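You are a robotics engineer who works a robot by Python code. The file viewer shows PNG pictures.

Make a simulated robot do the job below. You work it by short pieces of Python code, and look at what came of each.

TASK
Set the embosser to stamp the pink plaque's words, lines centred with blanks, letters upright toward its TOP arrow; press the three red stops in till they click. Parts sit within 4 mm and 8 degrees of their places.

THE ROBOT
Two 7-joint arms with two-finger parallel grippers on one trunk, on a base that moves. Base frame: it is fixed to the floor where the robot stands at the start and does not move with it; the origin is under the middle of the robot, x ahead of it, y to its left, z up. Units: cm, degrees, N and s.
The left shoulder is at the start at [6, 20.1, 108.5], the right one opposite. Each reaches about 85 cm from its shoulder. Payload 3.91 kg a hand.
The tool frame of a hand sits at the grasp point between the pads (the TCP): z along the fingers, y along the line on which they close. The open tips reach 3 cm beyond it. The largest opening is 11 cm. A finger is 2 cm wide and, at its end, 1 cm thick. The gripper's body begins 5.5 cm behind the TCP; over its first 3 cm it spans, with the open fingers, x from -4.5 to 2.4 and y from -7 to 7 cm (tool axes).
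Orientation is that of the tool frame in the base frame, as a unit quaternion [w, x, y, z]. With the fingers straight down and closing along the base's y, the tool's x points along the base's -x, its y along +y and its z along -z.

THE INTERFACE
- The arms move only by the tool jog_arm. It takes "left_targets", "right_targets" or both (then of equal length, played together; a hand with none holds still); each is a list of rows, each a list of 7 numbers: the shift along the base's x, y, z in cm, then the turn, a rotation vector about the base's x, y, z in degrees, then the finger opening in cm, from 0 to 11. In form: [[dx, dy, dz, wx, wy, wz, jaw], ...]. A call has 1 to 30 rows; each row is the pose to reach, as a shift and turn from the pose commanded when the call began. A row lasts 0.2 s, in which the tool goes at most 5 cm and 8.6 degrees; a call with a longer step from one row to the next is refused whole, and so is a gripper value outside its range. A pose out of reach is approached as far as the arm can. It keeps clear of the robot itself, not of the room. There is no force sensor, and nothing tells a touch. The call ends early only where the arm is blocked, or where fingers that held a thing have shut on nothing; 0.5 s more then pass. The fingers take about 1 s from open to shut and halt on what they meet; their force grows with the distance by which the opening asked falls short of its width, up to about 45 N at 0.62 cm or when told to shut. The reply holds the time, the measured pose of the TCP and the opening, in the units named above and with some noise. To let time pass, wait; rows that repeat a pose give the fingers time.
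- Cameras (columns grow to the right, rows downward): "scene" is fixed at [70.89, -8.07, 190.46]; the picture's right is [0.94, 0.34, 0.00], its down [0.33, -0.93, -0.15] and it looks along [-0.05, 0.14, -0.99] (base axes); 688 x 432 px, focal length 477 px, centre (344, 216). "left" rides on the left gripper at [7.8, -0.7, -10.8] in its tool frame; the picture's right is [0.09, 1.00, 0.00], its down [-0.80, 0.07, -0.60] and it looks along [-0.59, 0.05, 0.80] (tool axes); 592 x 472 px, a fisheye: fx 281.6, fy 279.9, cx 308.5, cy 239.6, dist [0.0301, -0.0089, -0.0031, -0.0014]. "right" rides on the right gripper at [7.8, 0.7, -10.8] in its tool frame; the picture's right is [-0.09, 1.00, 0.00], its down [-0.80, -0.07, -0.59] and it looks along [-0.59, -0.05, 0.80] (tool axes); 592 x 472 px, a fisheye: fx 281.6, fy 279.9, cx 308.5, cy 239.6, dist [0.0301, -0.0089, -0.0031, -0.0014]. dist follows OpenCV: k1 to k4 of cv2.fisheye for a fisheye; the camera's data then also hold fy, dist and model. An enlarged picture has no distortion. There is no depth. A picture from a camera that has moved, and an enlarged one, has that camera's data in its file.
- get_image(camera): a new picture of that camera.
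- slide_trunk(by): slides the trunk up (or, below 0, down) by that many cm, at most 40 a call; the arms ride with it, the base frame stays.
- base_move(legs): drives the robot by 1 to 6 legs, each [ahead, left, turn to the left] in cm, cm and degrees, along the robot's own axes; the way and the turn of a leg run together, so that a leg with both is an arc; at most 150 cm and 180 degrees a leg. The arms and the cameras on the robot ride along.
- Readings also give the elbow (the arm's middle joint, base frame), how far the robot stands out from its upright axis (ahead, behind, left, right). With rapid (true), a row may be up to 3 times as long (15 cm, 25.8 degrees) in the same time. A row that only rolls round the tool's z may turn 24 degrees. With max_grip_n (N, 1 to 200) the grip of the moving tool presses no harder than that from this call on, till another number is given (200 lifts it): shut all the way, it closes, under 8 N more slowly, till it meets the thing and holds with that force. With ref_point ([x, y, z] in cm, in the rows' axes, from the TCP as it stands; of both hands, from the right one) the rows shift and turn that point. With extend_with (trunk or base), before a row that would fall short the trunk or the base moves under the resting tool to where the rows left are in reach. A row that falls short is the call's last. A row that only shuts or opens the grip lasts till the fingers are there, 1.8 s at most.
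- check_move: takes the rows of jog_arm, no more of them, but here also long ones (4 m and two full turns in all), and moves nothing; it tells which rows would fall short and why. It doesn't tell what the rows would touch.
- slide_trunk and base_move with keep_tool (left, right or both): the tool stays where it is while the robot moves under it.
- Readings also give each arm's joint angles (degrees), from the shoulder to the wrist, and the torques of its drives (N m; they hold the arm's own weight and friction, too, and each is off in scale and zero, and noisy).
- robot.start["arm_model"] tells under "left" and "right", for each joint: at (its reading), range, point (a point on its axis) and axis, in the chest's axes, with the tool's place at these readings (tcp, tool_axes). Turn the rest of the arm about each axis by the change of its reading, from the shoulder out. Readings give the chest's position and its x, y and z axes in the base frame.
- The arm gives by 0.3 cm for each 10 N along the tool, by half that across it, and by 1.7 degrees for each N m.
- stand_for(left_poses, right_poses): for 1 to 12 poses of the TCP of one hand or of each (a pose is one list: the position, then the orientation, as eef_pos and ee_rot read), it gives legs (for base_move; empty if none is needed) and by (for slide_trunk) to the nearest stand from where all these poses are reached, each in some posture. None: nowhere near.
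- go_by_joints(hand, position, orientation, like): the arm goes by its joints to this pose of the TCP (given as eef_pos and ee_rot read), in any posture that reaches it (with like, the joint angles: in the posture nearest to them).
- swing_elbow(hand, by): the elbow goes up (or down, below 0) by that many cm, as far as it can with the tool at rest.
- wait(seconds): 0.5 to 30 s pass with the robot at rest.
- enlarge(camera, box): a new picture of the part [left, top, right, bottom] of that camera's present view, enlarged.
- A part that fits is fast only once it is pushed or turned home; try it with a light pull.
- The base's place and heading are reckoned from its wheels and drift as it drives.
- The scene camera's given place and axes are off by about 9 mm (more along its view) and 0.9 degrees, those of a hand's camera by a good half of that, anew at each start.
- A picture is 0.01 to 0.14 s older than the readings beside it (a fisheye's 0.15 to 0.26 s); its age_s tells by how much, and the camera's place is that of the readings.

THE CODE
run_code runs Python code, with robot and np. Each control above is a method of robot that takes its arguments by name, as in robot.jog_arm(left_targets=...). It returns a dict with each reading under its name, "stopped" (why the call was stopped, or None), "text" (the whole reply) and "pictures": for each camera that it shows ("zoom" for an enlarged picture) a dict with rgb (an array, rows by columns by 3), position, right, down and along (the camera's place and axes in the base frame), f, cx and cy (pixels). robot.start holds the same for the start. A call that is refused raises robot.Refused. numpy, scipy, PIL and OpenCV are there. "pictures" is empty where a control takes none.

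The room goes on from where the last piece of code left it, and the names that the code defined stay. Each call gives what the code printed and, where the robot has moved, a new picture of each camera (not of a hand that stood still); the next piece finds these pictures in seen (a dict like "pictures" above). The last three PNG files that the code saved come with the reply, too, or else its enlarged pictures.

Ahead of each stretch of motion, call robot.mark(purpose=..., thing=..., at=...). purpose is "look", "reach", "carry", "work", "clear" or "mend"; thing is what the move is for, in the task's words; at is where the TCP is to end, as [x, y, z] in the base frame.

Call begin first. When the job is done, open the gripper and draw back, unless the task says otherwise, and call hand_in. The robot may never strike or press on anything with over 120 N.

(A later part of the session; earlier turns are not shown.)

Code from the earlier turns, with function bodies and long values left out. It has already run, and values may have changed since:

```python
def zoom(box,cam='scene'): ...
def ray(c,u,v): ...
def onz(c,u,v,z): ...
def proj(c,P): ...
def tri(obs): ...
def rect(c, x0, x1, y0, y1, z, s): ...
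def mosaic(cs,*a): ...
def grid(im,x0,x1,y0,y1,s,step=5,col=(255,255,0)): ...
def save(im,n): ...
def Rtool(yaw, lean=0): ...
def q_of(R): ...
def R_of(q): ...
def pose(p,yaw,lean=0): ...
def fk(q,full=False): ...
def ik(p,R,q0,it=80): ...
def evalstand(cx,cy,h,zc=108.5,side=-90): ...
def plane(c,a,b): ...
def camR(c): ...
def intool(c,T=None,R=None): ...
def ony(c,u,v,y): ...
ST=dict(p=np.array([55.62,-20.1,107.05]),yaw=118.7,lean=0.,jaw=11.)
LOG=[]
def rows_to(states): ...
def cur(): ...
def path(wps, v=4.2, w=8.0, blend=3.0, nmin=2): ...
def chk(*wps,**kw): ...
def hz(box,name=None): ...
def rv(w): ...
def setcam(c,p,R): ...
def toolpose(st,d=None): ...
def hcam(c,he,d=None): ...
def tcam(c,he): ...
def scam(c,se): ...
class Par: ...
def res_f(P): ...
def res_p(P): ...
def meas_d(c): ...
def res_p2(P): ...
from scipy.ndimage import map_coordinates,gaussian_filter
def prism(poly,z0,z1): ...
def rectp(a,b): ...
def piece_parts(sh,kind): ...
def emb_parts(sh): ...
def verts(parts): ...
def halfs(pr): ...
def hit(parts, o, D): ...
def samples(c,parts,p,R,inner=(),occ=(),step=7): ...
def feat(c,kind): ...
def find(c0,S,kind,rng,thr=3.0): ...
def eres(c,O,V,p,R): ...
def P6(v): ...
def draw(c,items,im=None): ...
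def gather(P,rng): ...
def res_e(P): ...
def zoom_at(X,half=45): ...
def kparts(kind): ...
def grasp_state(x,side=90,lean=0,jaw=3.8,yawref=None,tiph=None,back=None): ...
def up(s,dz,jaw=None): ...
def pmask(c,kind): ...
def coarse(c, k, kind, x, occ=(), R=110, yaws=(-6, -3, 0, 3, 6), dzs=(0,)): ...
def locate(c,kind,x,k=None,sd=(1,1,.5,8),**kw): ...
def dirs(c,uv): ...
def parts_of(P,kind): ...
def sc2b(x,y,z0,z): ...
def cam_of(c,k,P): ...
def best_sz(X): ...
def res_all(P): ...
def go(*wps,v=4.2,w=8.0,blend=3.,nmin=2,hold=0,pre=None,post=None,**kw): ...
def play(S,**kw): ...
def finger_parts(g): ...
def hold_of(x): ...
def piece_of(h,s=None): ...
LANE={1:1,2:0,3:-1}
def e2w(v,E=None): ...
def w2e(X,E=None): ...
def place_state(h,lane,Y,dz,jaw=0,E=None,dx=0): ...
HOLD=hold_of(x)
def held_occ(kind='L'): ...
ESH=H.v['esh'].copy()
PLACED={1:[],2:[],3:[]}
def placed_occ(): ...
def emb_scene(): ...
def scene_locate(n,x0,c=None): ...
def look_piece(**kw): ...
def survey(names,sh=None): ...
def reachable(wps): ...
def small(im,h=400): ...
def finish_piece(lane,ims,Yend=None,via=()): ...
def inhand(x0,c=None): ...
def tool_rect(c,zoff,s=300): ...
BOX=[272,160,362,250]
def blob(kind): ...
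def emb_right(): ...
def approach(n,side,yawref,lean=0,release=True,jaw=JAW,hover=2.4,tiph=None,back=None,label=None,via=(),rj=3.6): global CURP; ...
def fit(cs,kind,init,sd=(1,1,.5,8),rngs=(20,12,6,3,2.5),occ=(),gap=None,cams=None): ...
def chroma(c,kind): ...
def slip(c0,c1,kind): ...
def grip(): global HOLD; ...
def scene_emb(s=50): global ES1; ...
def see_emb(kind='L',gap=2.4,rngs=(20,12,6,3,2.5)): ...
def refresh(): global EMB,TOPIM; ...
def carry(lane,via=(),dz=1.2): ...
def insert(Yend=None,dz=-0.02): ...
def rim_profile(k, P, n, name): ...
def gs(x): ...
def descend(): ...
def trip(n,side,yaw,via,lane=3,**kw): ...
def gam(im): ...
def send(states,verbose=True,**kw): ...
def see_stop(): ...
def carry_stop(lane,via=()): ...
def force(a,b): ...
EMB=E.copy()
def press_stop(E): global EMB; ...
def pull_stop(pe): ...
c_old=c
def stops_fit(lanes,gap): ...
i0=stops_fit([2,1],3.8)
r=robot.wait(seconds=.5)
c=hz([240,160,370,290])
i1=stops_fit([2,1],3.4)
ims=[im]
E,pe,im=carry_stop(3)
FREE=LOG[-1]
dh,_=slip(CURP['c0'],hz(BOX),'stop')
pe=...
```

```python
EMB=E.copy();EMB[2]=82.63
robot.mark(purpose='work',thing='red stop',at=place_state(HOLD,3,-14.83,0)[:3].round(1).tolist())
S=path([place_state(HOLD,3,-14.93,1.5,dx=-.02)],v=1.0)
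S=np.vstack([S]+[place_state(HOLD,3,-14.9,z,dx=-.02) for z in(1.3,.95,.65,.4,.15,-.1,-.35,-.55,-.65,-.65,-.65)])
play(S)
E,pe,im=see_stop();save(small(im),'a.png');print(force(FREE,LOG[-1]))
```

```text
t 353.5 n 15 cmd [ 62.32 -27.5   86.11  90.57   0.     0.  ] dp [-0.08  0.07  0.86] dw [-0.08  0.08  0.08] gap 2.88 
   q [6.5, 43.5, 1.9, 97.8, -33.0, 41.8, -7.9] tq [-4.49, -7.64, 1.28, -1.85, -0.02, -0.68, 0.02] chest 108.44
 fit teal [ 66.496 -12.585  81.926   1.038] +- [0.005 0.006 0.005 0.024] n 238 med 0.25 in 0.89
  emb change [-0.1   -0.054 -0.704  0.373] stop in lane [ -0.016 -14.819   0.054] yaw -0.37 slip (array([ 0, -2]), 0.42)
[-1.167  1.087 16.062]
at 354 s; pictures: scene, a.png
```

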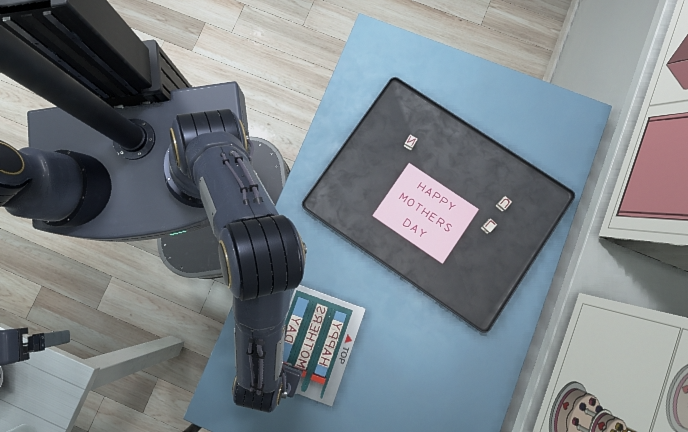

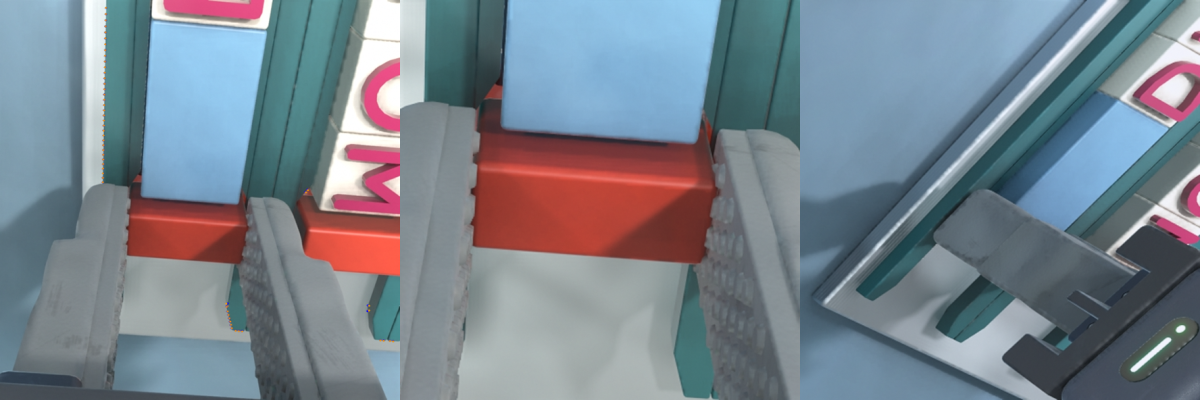

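```python
s=cur();S=[]
for y,z in[(-27.5,86.25),(-27.5,86.45),(-27.51,86.62),(-27.54,86.72),(-27.59,86.77),(-27.64,86.79),(-27.66,86.79),(-27.66,86.79),(-27.66,86.79)]:
    t=s.copy();t[:3]=62.31,y,z;S.append(t)
play(np.array(S))
E,p2,im=see_stop();save(small(im),'a.png');print(force(FREE,LOG[-1]),p2-pe)
```

```text
t 355.4 n 9 cmd [ 62.31 -27.66  86.79  90.57   0.     0.  ] dp [0.03 0.03 0.08] dw [-0.16  0.16  0.08] gap 2.88 
   q [6.5, 43.4, 2.0, 97.8, -32.8, 41.8, -8.0] tq [-6.56, -14.09, 2.63, -4.0, -0.1, -0.1, -0.03] chest 108.58
 fit teal [ 66.43  -12.591  82.584   1.115] +- [0.006 0.006 0.005 0.027] n 269 med 0.25 in 0.89
  emb change [-0.166 -0.059 -0.046  0.449] stop in lane [  0.02  -14.966   0.076] yaw -0.45 slip (array([ 0, -2]), 0.42)
[-0.794 -0.964 -0.881] [ 0.036 -0.148  0.022]
at 355 s; pictures: scene, a.png
```

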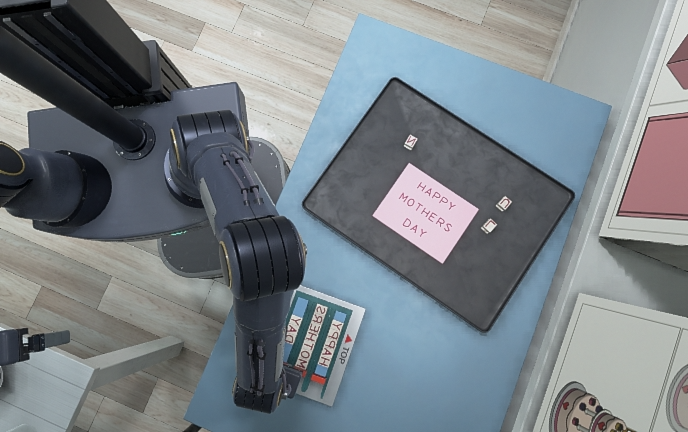

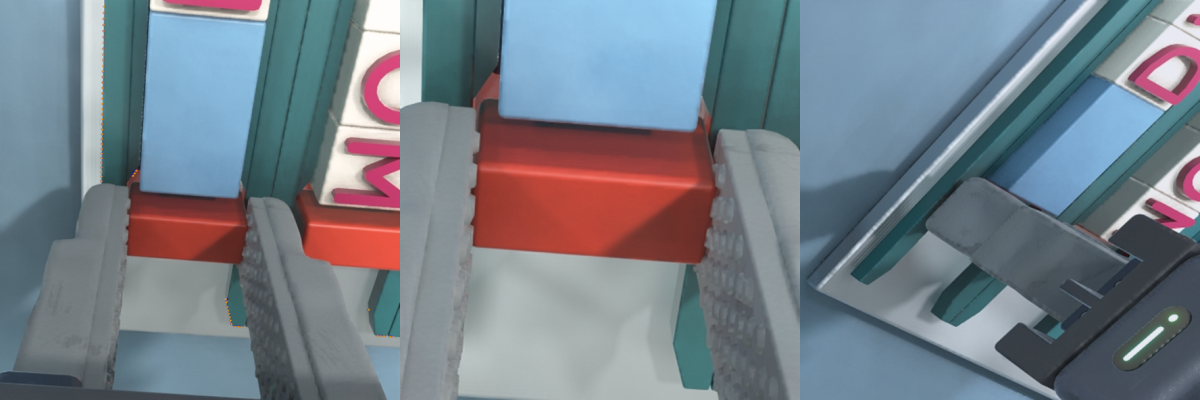

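```python
scene_emb();EMB=E.copy();EMB[2]=82.6
robot.mark(purpose='mend',thing='red stop, which did not hold',at=place_state(HOLD,3,-14.83,0)[:3].round(1).tolist())
go(place_state(HOLD,3,-14.9,1.6,dx=-.06),place_state(HOLD,3,-14.87,.7,dx=-.06),v=.9,blend=.1,hold=2)
E,pe,im=see_stop();save(im,'a.png');FREE=LOG[-1]
x,im,q=inhand(piece_of(HOLD));print(hold_of(x));x6,im,q=fit([CURP['ch']],'stop',np.r_[x,0,0],sd=(.1,.1,.2,2,3,3),gap=3.05,rngs=(4,2.5));save(im,'b.png')
```

```text
fit teal [ 66.476 -12.646  82.546   0.969] +- [0.003 0.002 0.    0.013] n 489 med 0.23 in 0.98
  emb moved [-0.114  1.442 -0.     2.672]
t 357.1 n 8 cmd [ 62.23 -27.57  87.43  91.01   0.     0.  ] dp [0.04 0.11 0.29] dw [-0.08  0.08 -0.04] gap 2.88 
   q [6.3, 42.3, 2.1, 98.2, -32.4, 42.4, -7.7] tq [-7.24, -12.97, 2.83, -3.99, 0.04, -0.02, 0.03] chest 108.58
 fit teal [ 66.445 -12.682  82.538   1.062] +- [0.006 0.007 0.006 0.028] n 264 med 0.24 in 0.9
  emb change [ 0.015 -0.091 -0.062 -0.052] stop in lane [ -0.06  -14.783   0.762] yaw 0.05 slip (array([ 0, -2]), 0.38)
 fit stop [ 62.193 -27.536  83.303   1.156] +- [0.004 0.008 0.014 0.047] n 152 med 0.2 in 0.92
{'off': array([ 0.034, -0.03 ,  4.127]), 'dyaw': np.float64(89.85843225577548), 'lean': np.float64(0.0)}
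 fit stop [ 62.198 -27.579  83.251   0.677  -0.475   0.766] +- [0.006 0.008 0.013 0.273 0.081 0.487] n 153 med 0.2 in 0.96
at 357 s; pictures: scene, left, a.png, b.png
```

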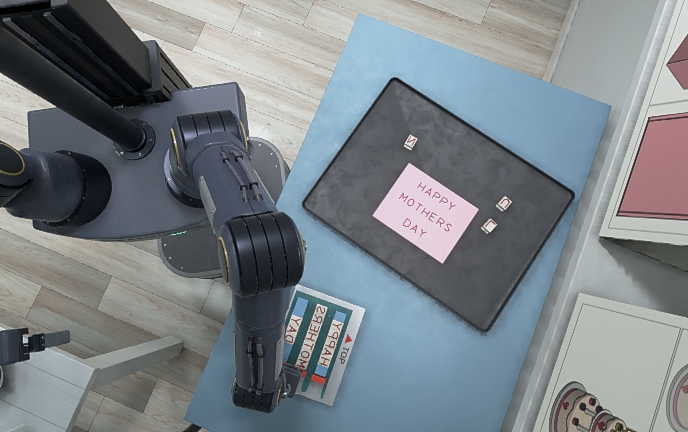

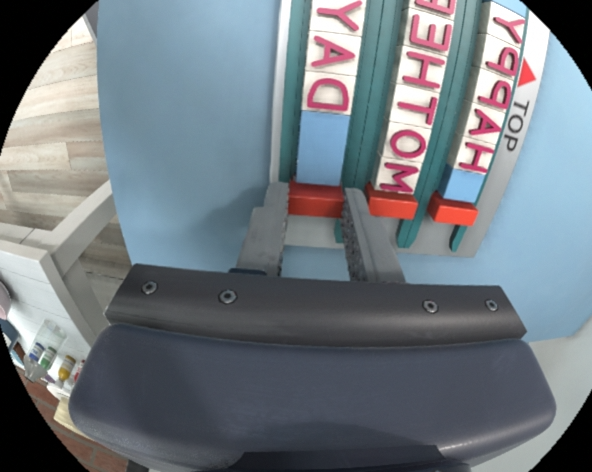

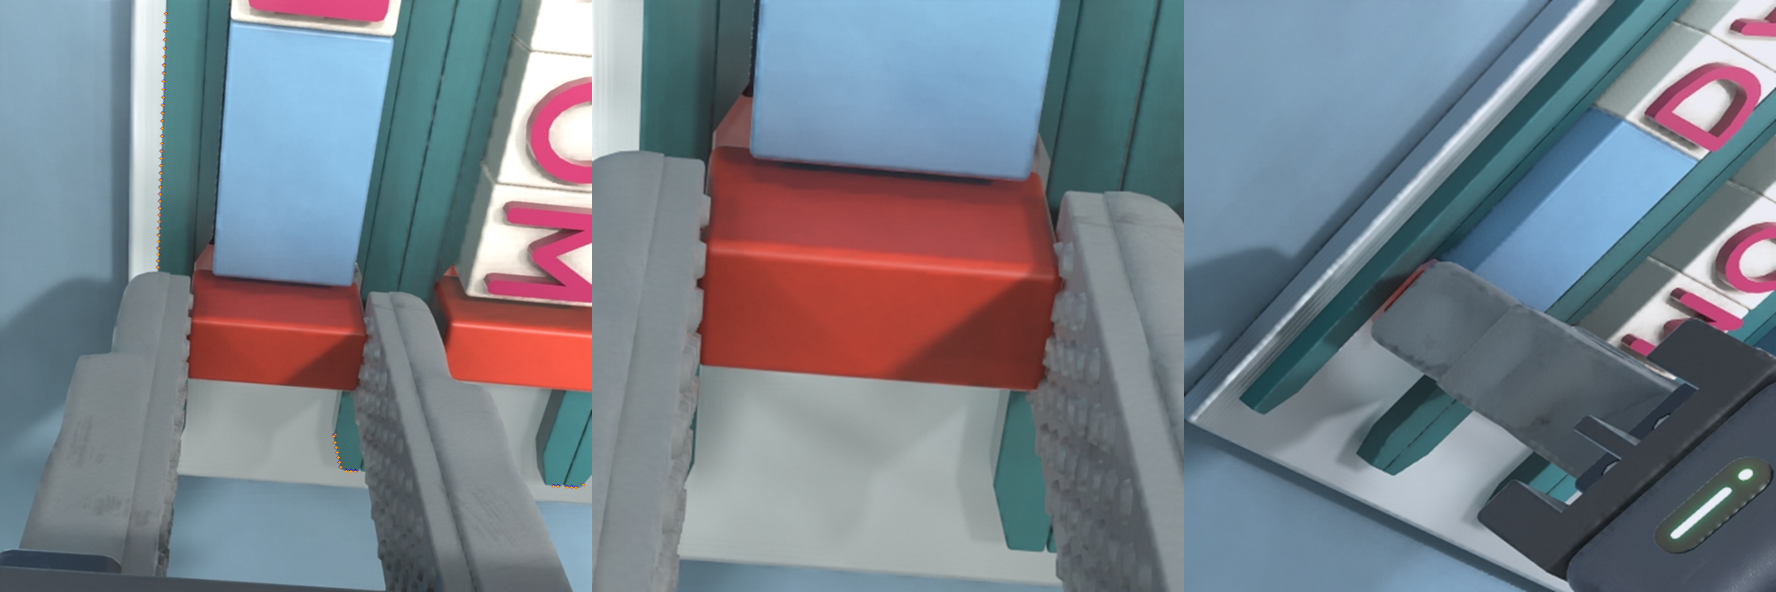

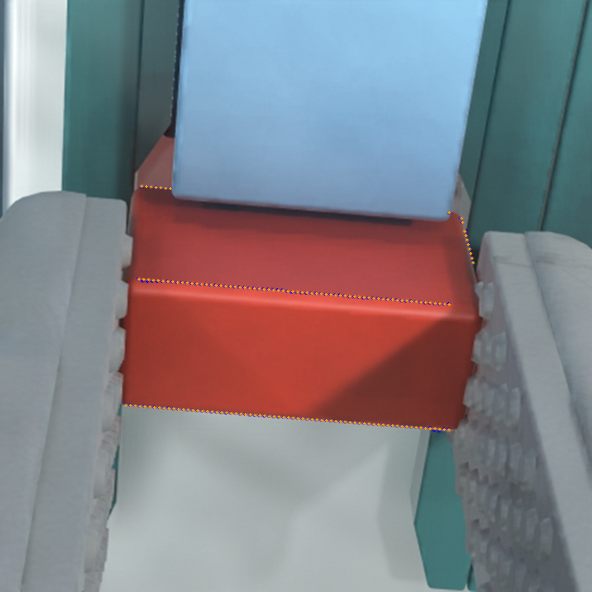

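```python
EMB=E.copy()
robot.mark(purpose='work',thing='red stop',at=place_state(HOLD,3,-14.82,0)[:3].round(1).tolist())
play(np.array([place_state(HOLD,3,-14.82,z,dx=-.02) for z in(.7,.5,.25,0,-.3,-.6,-.8,-.9,-.9,-.9)]))
E,pe,im=see_stop();save(small(im),'a.png');print(force(FREE,LOG[-1]))
play(np.array([place_state(HOLD,3,y,z,dx=-.02) for y,z in[(-14.82,-.75),(-14.82,-.5),(-14.82,-.25),(-14.84,-.08),(-14.9,0),(-14.96,.04),(-15.0,.05),(-15.0,.05),(-15.0,.05)]]))
E,p2,im=see_stop();save(small(im),'b.png');print(force(FREE,LOG[-1]),p2-pe)
```

```text
t 359.2 n 10 cmd [ 62.27 -27.6   85.77  90.96   0.     0.  ] dp [-0.11  0.09  1.19] dw [0.08 0.08 0.25] gap 2.88 
   q [6.2, 43.6, 1.6, 97.6, -32.7, 41.9, -7.4] tq [-4.85, -4.56, 1.97, -0.6, 0.25, -1.01, 0.0] chest 108.53
 fit teal [ 66.476 -12.691  81.571   0.935] +- [0.004 0.005 0.004 0.018] n 320 med 0.21 in 0.86
  emb change [ 0.031 -0.01  -0.967 -0.127] stop in lane [ -0.018 -14.82    0.067] yaw 0.13 slip (array([ 0, -2]), 0.41)
[ 1.117  2.674 21.326]
t 361.2 n 9 cmd [ 62.27 -27.78  86.72  90.96   0.     0.  ] dp [-0.1   0.25  0.24] dw [0.24 0.08 0.17] gap 2.88 
   q [6.2, 43.5, 1.7, 97.6, -32.6, 42.1, -7.5] tq [-8.67, -12.18, 3.88, -5.46, 0.1, -0.77, 0.0] chest 108.64
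 fit teal [ 66.479 -12.89   82.534   0.937] +- [0.005 0.007 0.006 0.027] n 271 med 0.23 in 0.87
  emb change [ 0.034 -0.208 -0.004 -0.126] stop in lane [ -0.018 -14.801   0.054] yaw 0.13 slip (array([ 0, -2]), 0.41)
[0.097 4.985 2.848] [-0.     0.018 -0.013]
at 361 s; pictures: scene, left, a.png, b.png
```

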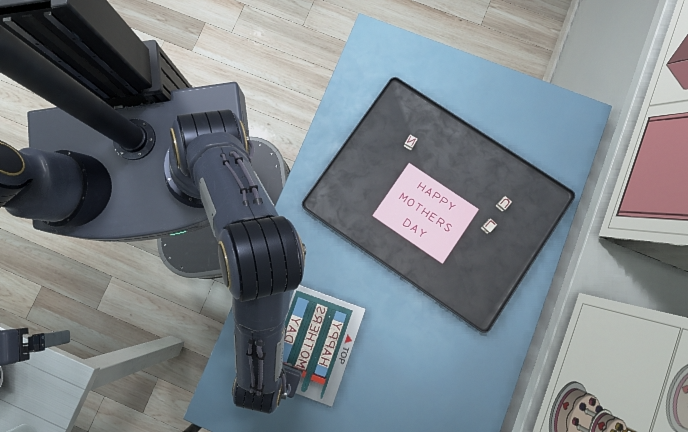

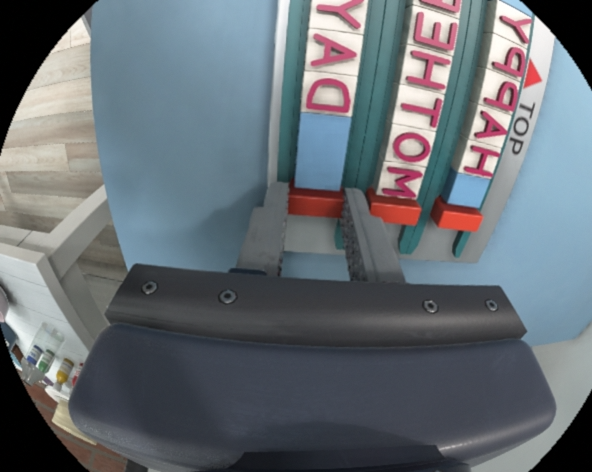

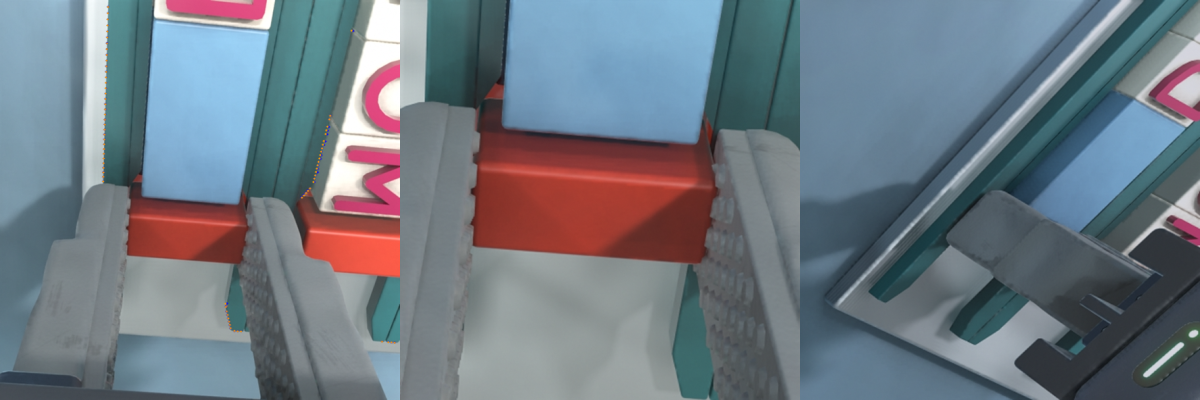

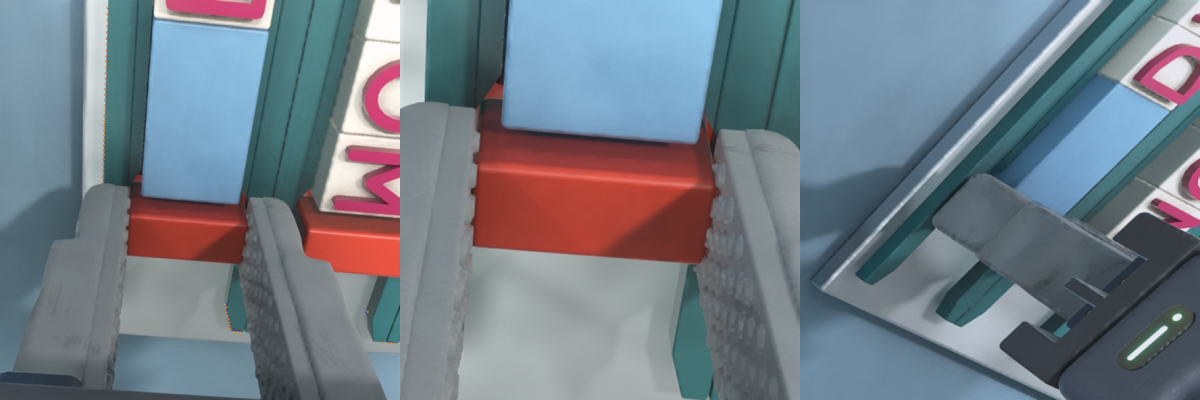

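```python
t=place_state(HOLD,3,-14.83,0.02,dx=-.02);t2=place_state(HOLD,3,-14.83,0.02,dx=-.07)
robot.mark(purpose='clear',thing='red stop',at=up(t,4.5)[:3].round(1).tolist())
send([t,up(t,0,2.6),up(t,0,2.95),up(t2,0,3.3),up(t2,0,3.3),up(t2,0,3.3),up(t2,0,3.3)]);PLACED[3].append('stop')
c=hz([255,160,385,290]);save(c['rgb'],'a.png');print(force(FREE,LOG[-1]));save(small(stops_fit([3,2,1],3.35)),'b.png')
```

```text
t 363.1 n 7 cmd [ 62.22 -27.61  86.69  90.96   0.     3.3 ] dp [0.01 0.1  0.04] dw [-0.08  0.08  0.17] gap 3.45 
   q [6.1, 43.4, 1.4, 98.3, -32.8, 41.2, -7.1] tq [-7.2, -13.18, 2.77, -4.03, 0.02, -0.02, 0.01] chest 108.49
[-0.147 -0.183 -0.449]
 fit teal [ 66.569 -12.734  82.632   1.026] +- [0.005 0.005 0.004 0.02 ] n 288 med 0.27 in 0.93
tool in emb [ -4.616 -14.799   4.056]
 fit stop [ 62.379 -27.681  82.632   1.369] +- [0.001 0.001 0.    0.045] n 181 med 0.26 in 0.94
3 [ -4.457 -14.869   0.   ] 0.3432803991376765
 fit stop [ 66.854 -27.665  82.632   0.909] +- [0.001 0.001 0.    0.08 ] n 126 med 0.25 in 0.71
2 [  0.017 -14.934   0.   ] -0.11681110254487426
 fit stop [ 71.284 -27.508  82.632   1.181] +- [0.002 0.001 0.    0.068] n 148 med 0.25 in 0.97
1 [  4.449 -14.856   0.   ] 0.15501151217819986
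at 363 s; pictures: scene, left, a.png, b.png
```

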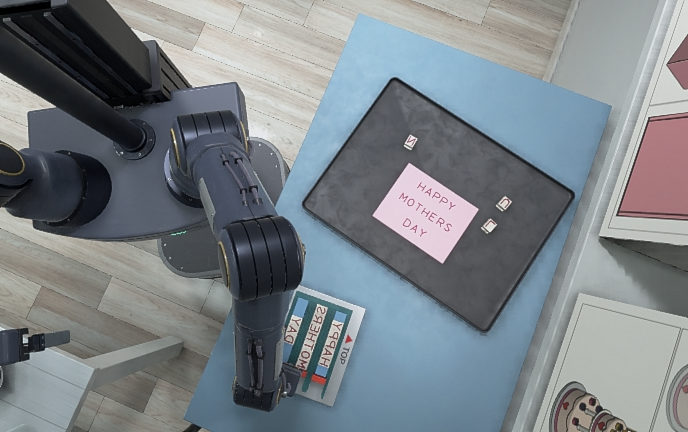

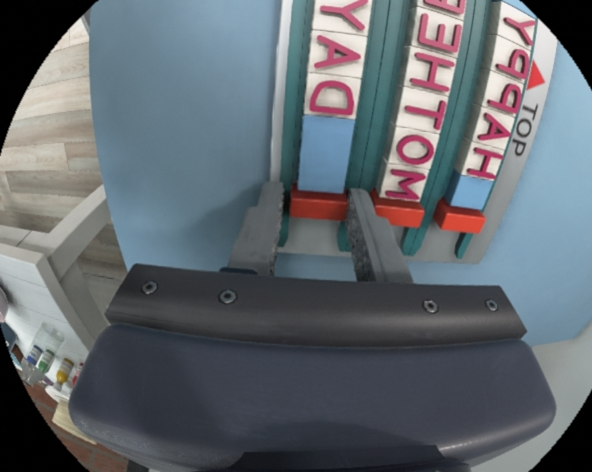

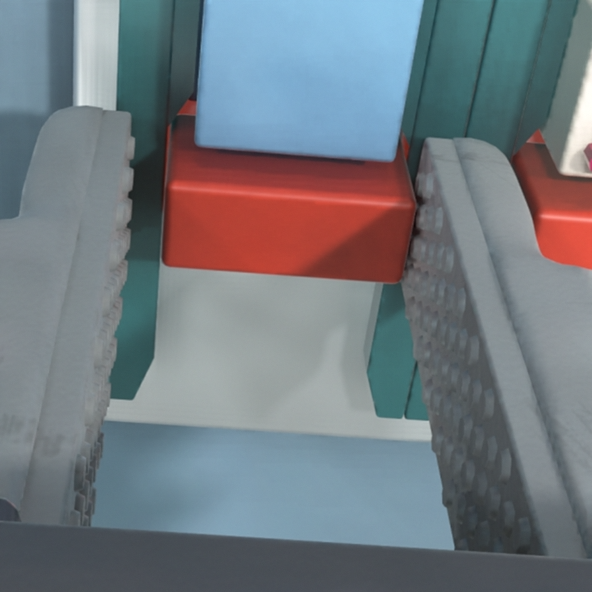

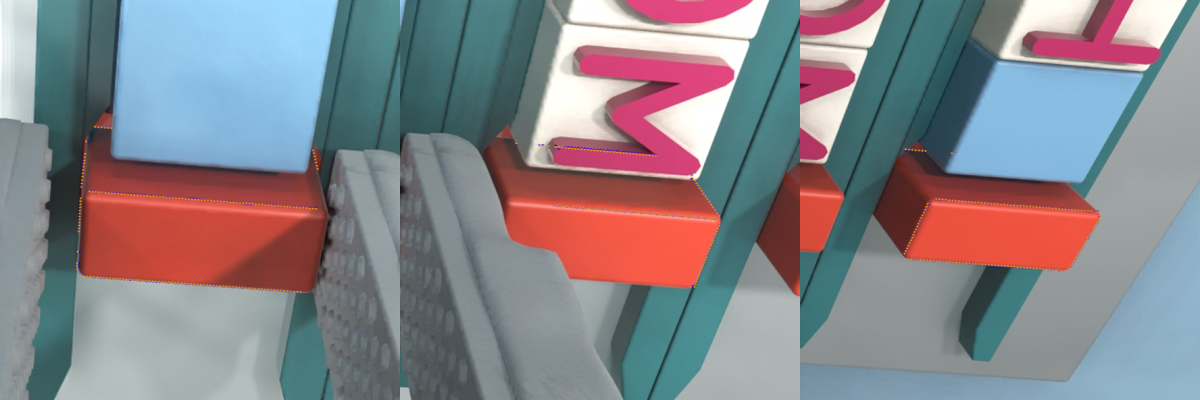

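```python
E=np.array([66.569,-12.734,82.632,1.026]);ims=[]
for l,Y in((2,-14.84),(1,-14.85),(3,-14.85)):
    x0=np.r_[e2w([LANE[l]*ESH[0],Y,0],E),E[3]];c=zoom_at(x0[:3]+[0,0,1]);x,im,q=fit([c],'stop',x0,sd=(.3,.3,.0005,3),gap=3.45,rngs=(3,2.5,2.5));print(l,w2e(x,E),x[3]-E[3]);ims.append(im)
save(np.hstack(ims),'a.png');save(scene_emb(),'b.png')
```

```text
fit stop [ 66.852 -27.593  82.632   0.836] +- [0.002 0.001 0.    0.077] n 118 med 0.47 in 0.84
2 [  0.017 -14.861   0.   ] -0.18968227907068158
 fit stop [ 71.284 -27.508  82.632   1.193] +- [0.002 0.001 0.    0.069] n 148 med 0.25 in 0.97
1 [  4.449 -14.856   0.   ] 0.16715593407265694
 fit stop [ 62.399 -27.68   82.632   1.375] +- [0.001 0.001 0.    0.045] n 174 med 0.27 in 0.96
3 [ -4.437 -14.869   0.   ] 0.3486406443077492
 fit teal [ 66.526 -12.679  82.546   1.196] +- [0.003 0.002 0.    0.012] n 494 med 0.01 in 1.0
  emb moved [-0.064  1.409 -0.     2.899]
at 363 s; pictures: a.png, b.png
```

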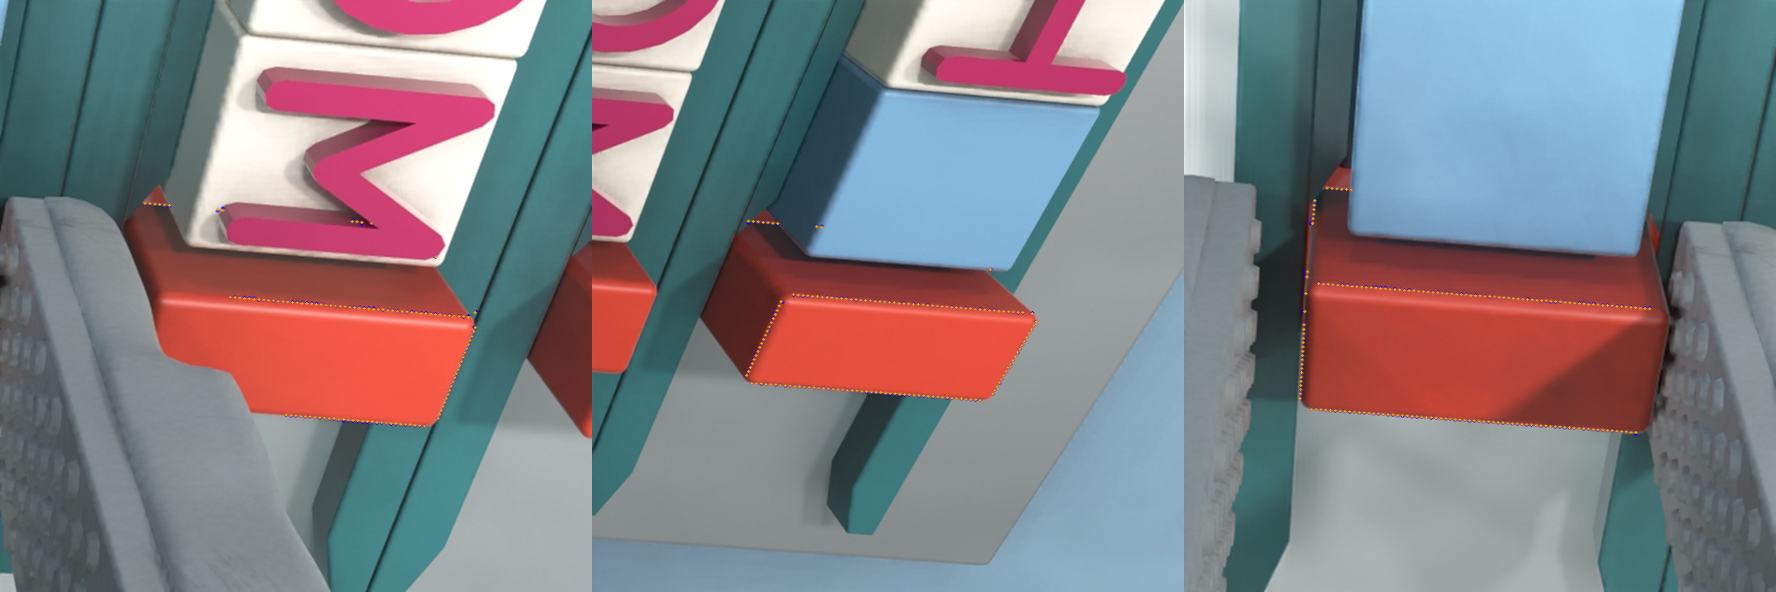

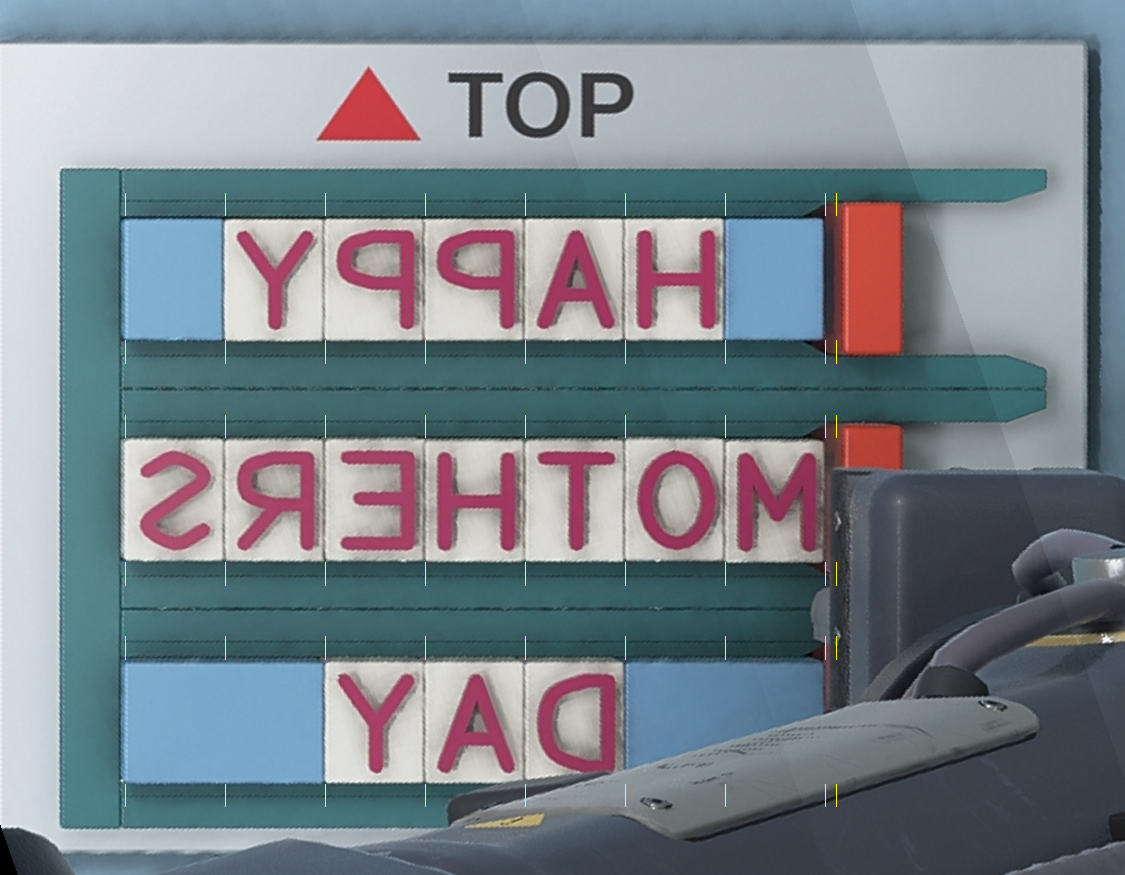

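```python
BEFORE=TOPIM.copy();s=cur();a=up(s,.25);a[0]+=.07;b_=up(a,5);end=[52,-24,104,100,0,11]
reachable([a,b_,end]);robot.mark(purpose='clear',thing='embosser',at=end[:3])
go(a,b_,end,blend=2.0,hold=1)
FIN=scene_emb();save(FIN,'a.png')
def edges(im):
    f=im.astype(float);m=(f[...,0]-f[...,1])/(f[...,0]+f[...,1]);out=[]
    for l in(1,0,-1):
        i0=int(round((10-l*ESH[0])*50));p=m[i0-90:i0+90,860:890].mean(1);g=np.gradient(gaussian_filter(p,1));ii=np.arange(i0-90,i0+90)
        def cen(g,ii): k=g.argmax();w=g[k-3:k+4].clip(0);return (w*ii[k-3:k+4]).sum()/w.sum()
        xc=10-(cen(g,ii)+cen(-g,ii))/100-l*ESH[0];jj=np.arange(885,925)
        ys=[2.5-cen(-np.gradient(gaussian_filter(m[i0+d-12:i0+d+12,885:925].mean(0),1)),jj)/50 for d in(-50,50)];out.append([xc]+ys)
    return np.array(out)
print(edges(BEFORE)[:2] if False else '');print(edges(FIN))
B2_=BEFORE.copy();B2_[620:]=FIN[620:];print(edges(B2_)[:2])
save(zoom([300,70,590,340])['rgb'],'b.png');save(zoom([470,100,590,240],'right')['rgb'],'c.png')
```

```text
t 365.1 n 9 cmd [ 52. -24. 104. 100.   0.  11.] dp [0.03 0.1  0.07] dw [-0.18  0.15 -0.02] gap 10.95 
   q [-9.1, 17.8, 6.6, 108.3, -24.2, 61.7, 9.7] tq [-4.65, -7.88, 2.87, -5.87, 0.08, 0.03, -0.05] chest 108.49
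 fit teal [ 66.525 -12.678  82.546   1.205] +- [0.002 0.002 0.    0.01 ] n 781 med 0.02 in 0.98
  emb moved [-0.064  1.41  -0.     2.908]

code97:6: RuntimeWarning: invalid value encountered in divide
  f=im.astype(float);m=(f[...,0]-f[...,1])/(f[...,0]+f[...,1]);out=[]
[[ -0.004 -15.549 -15.556]
 [ -0.011 -15.549 -15.544]
 [  0.015 -15.529 -15.541]]
[[ -0.009 -15.549 -15.556]
 [  0.    -15.548 -15.544]]
at 365 s; pictures: scene, left, a.png, b.png, c.png
```

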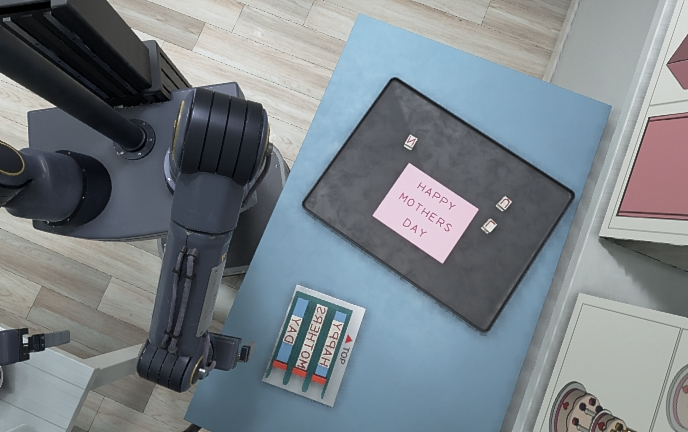

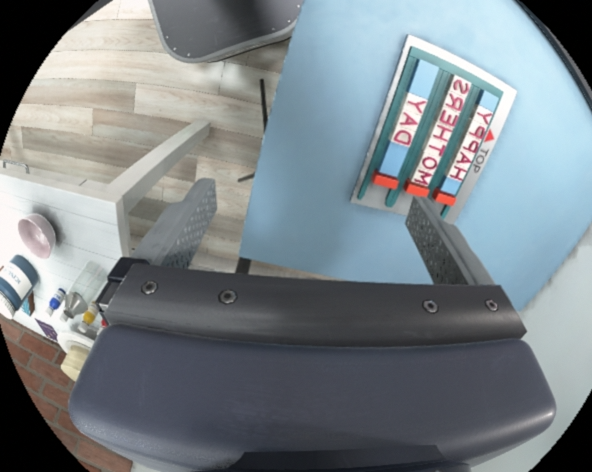

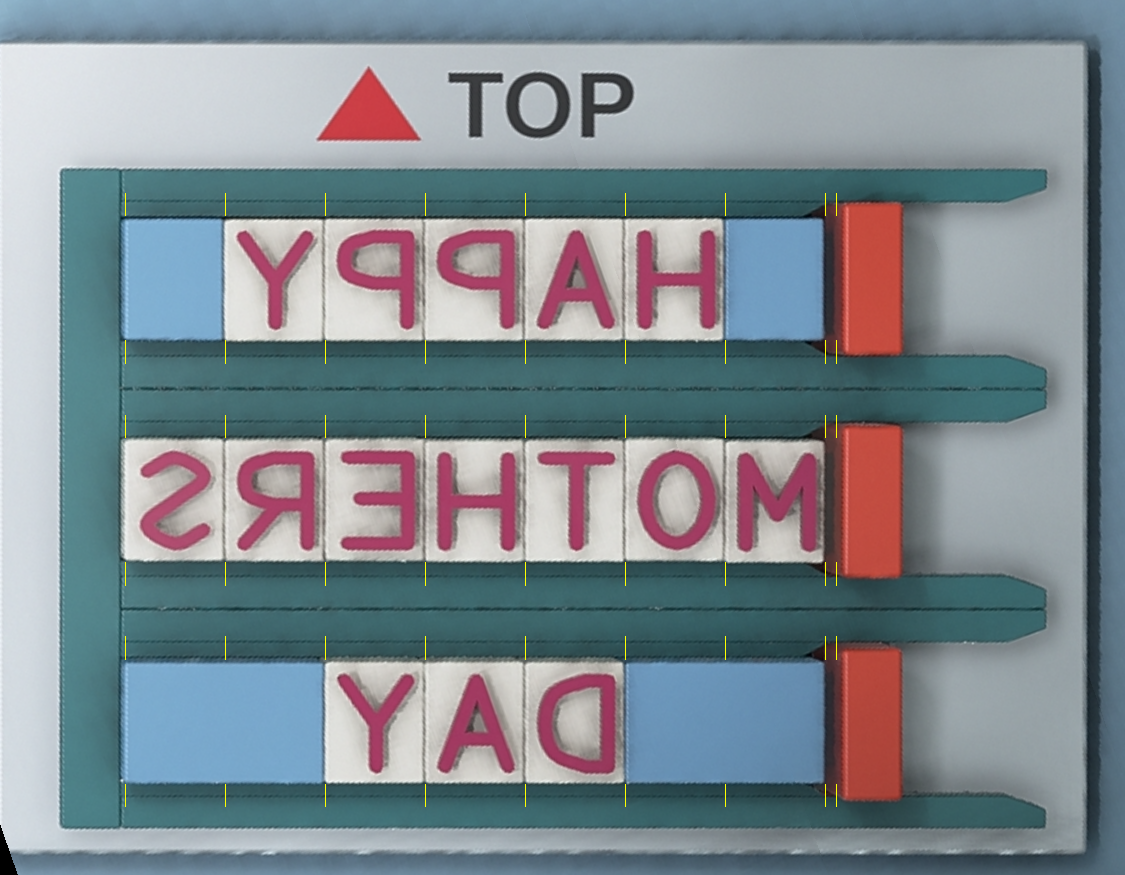

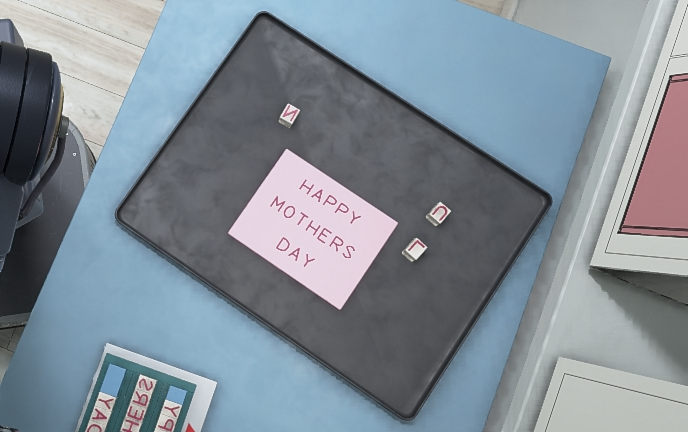

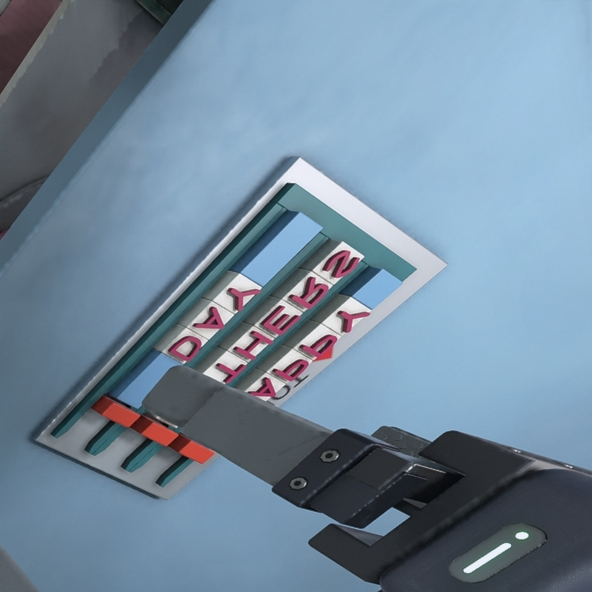

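Request:
hand_in()

```text
Handed in.
```

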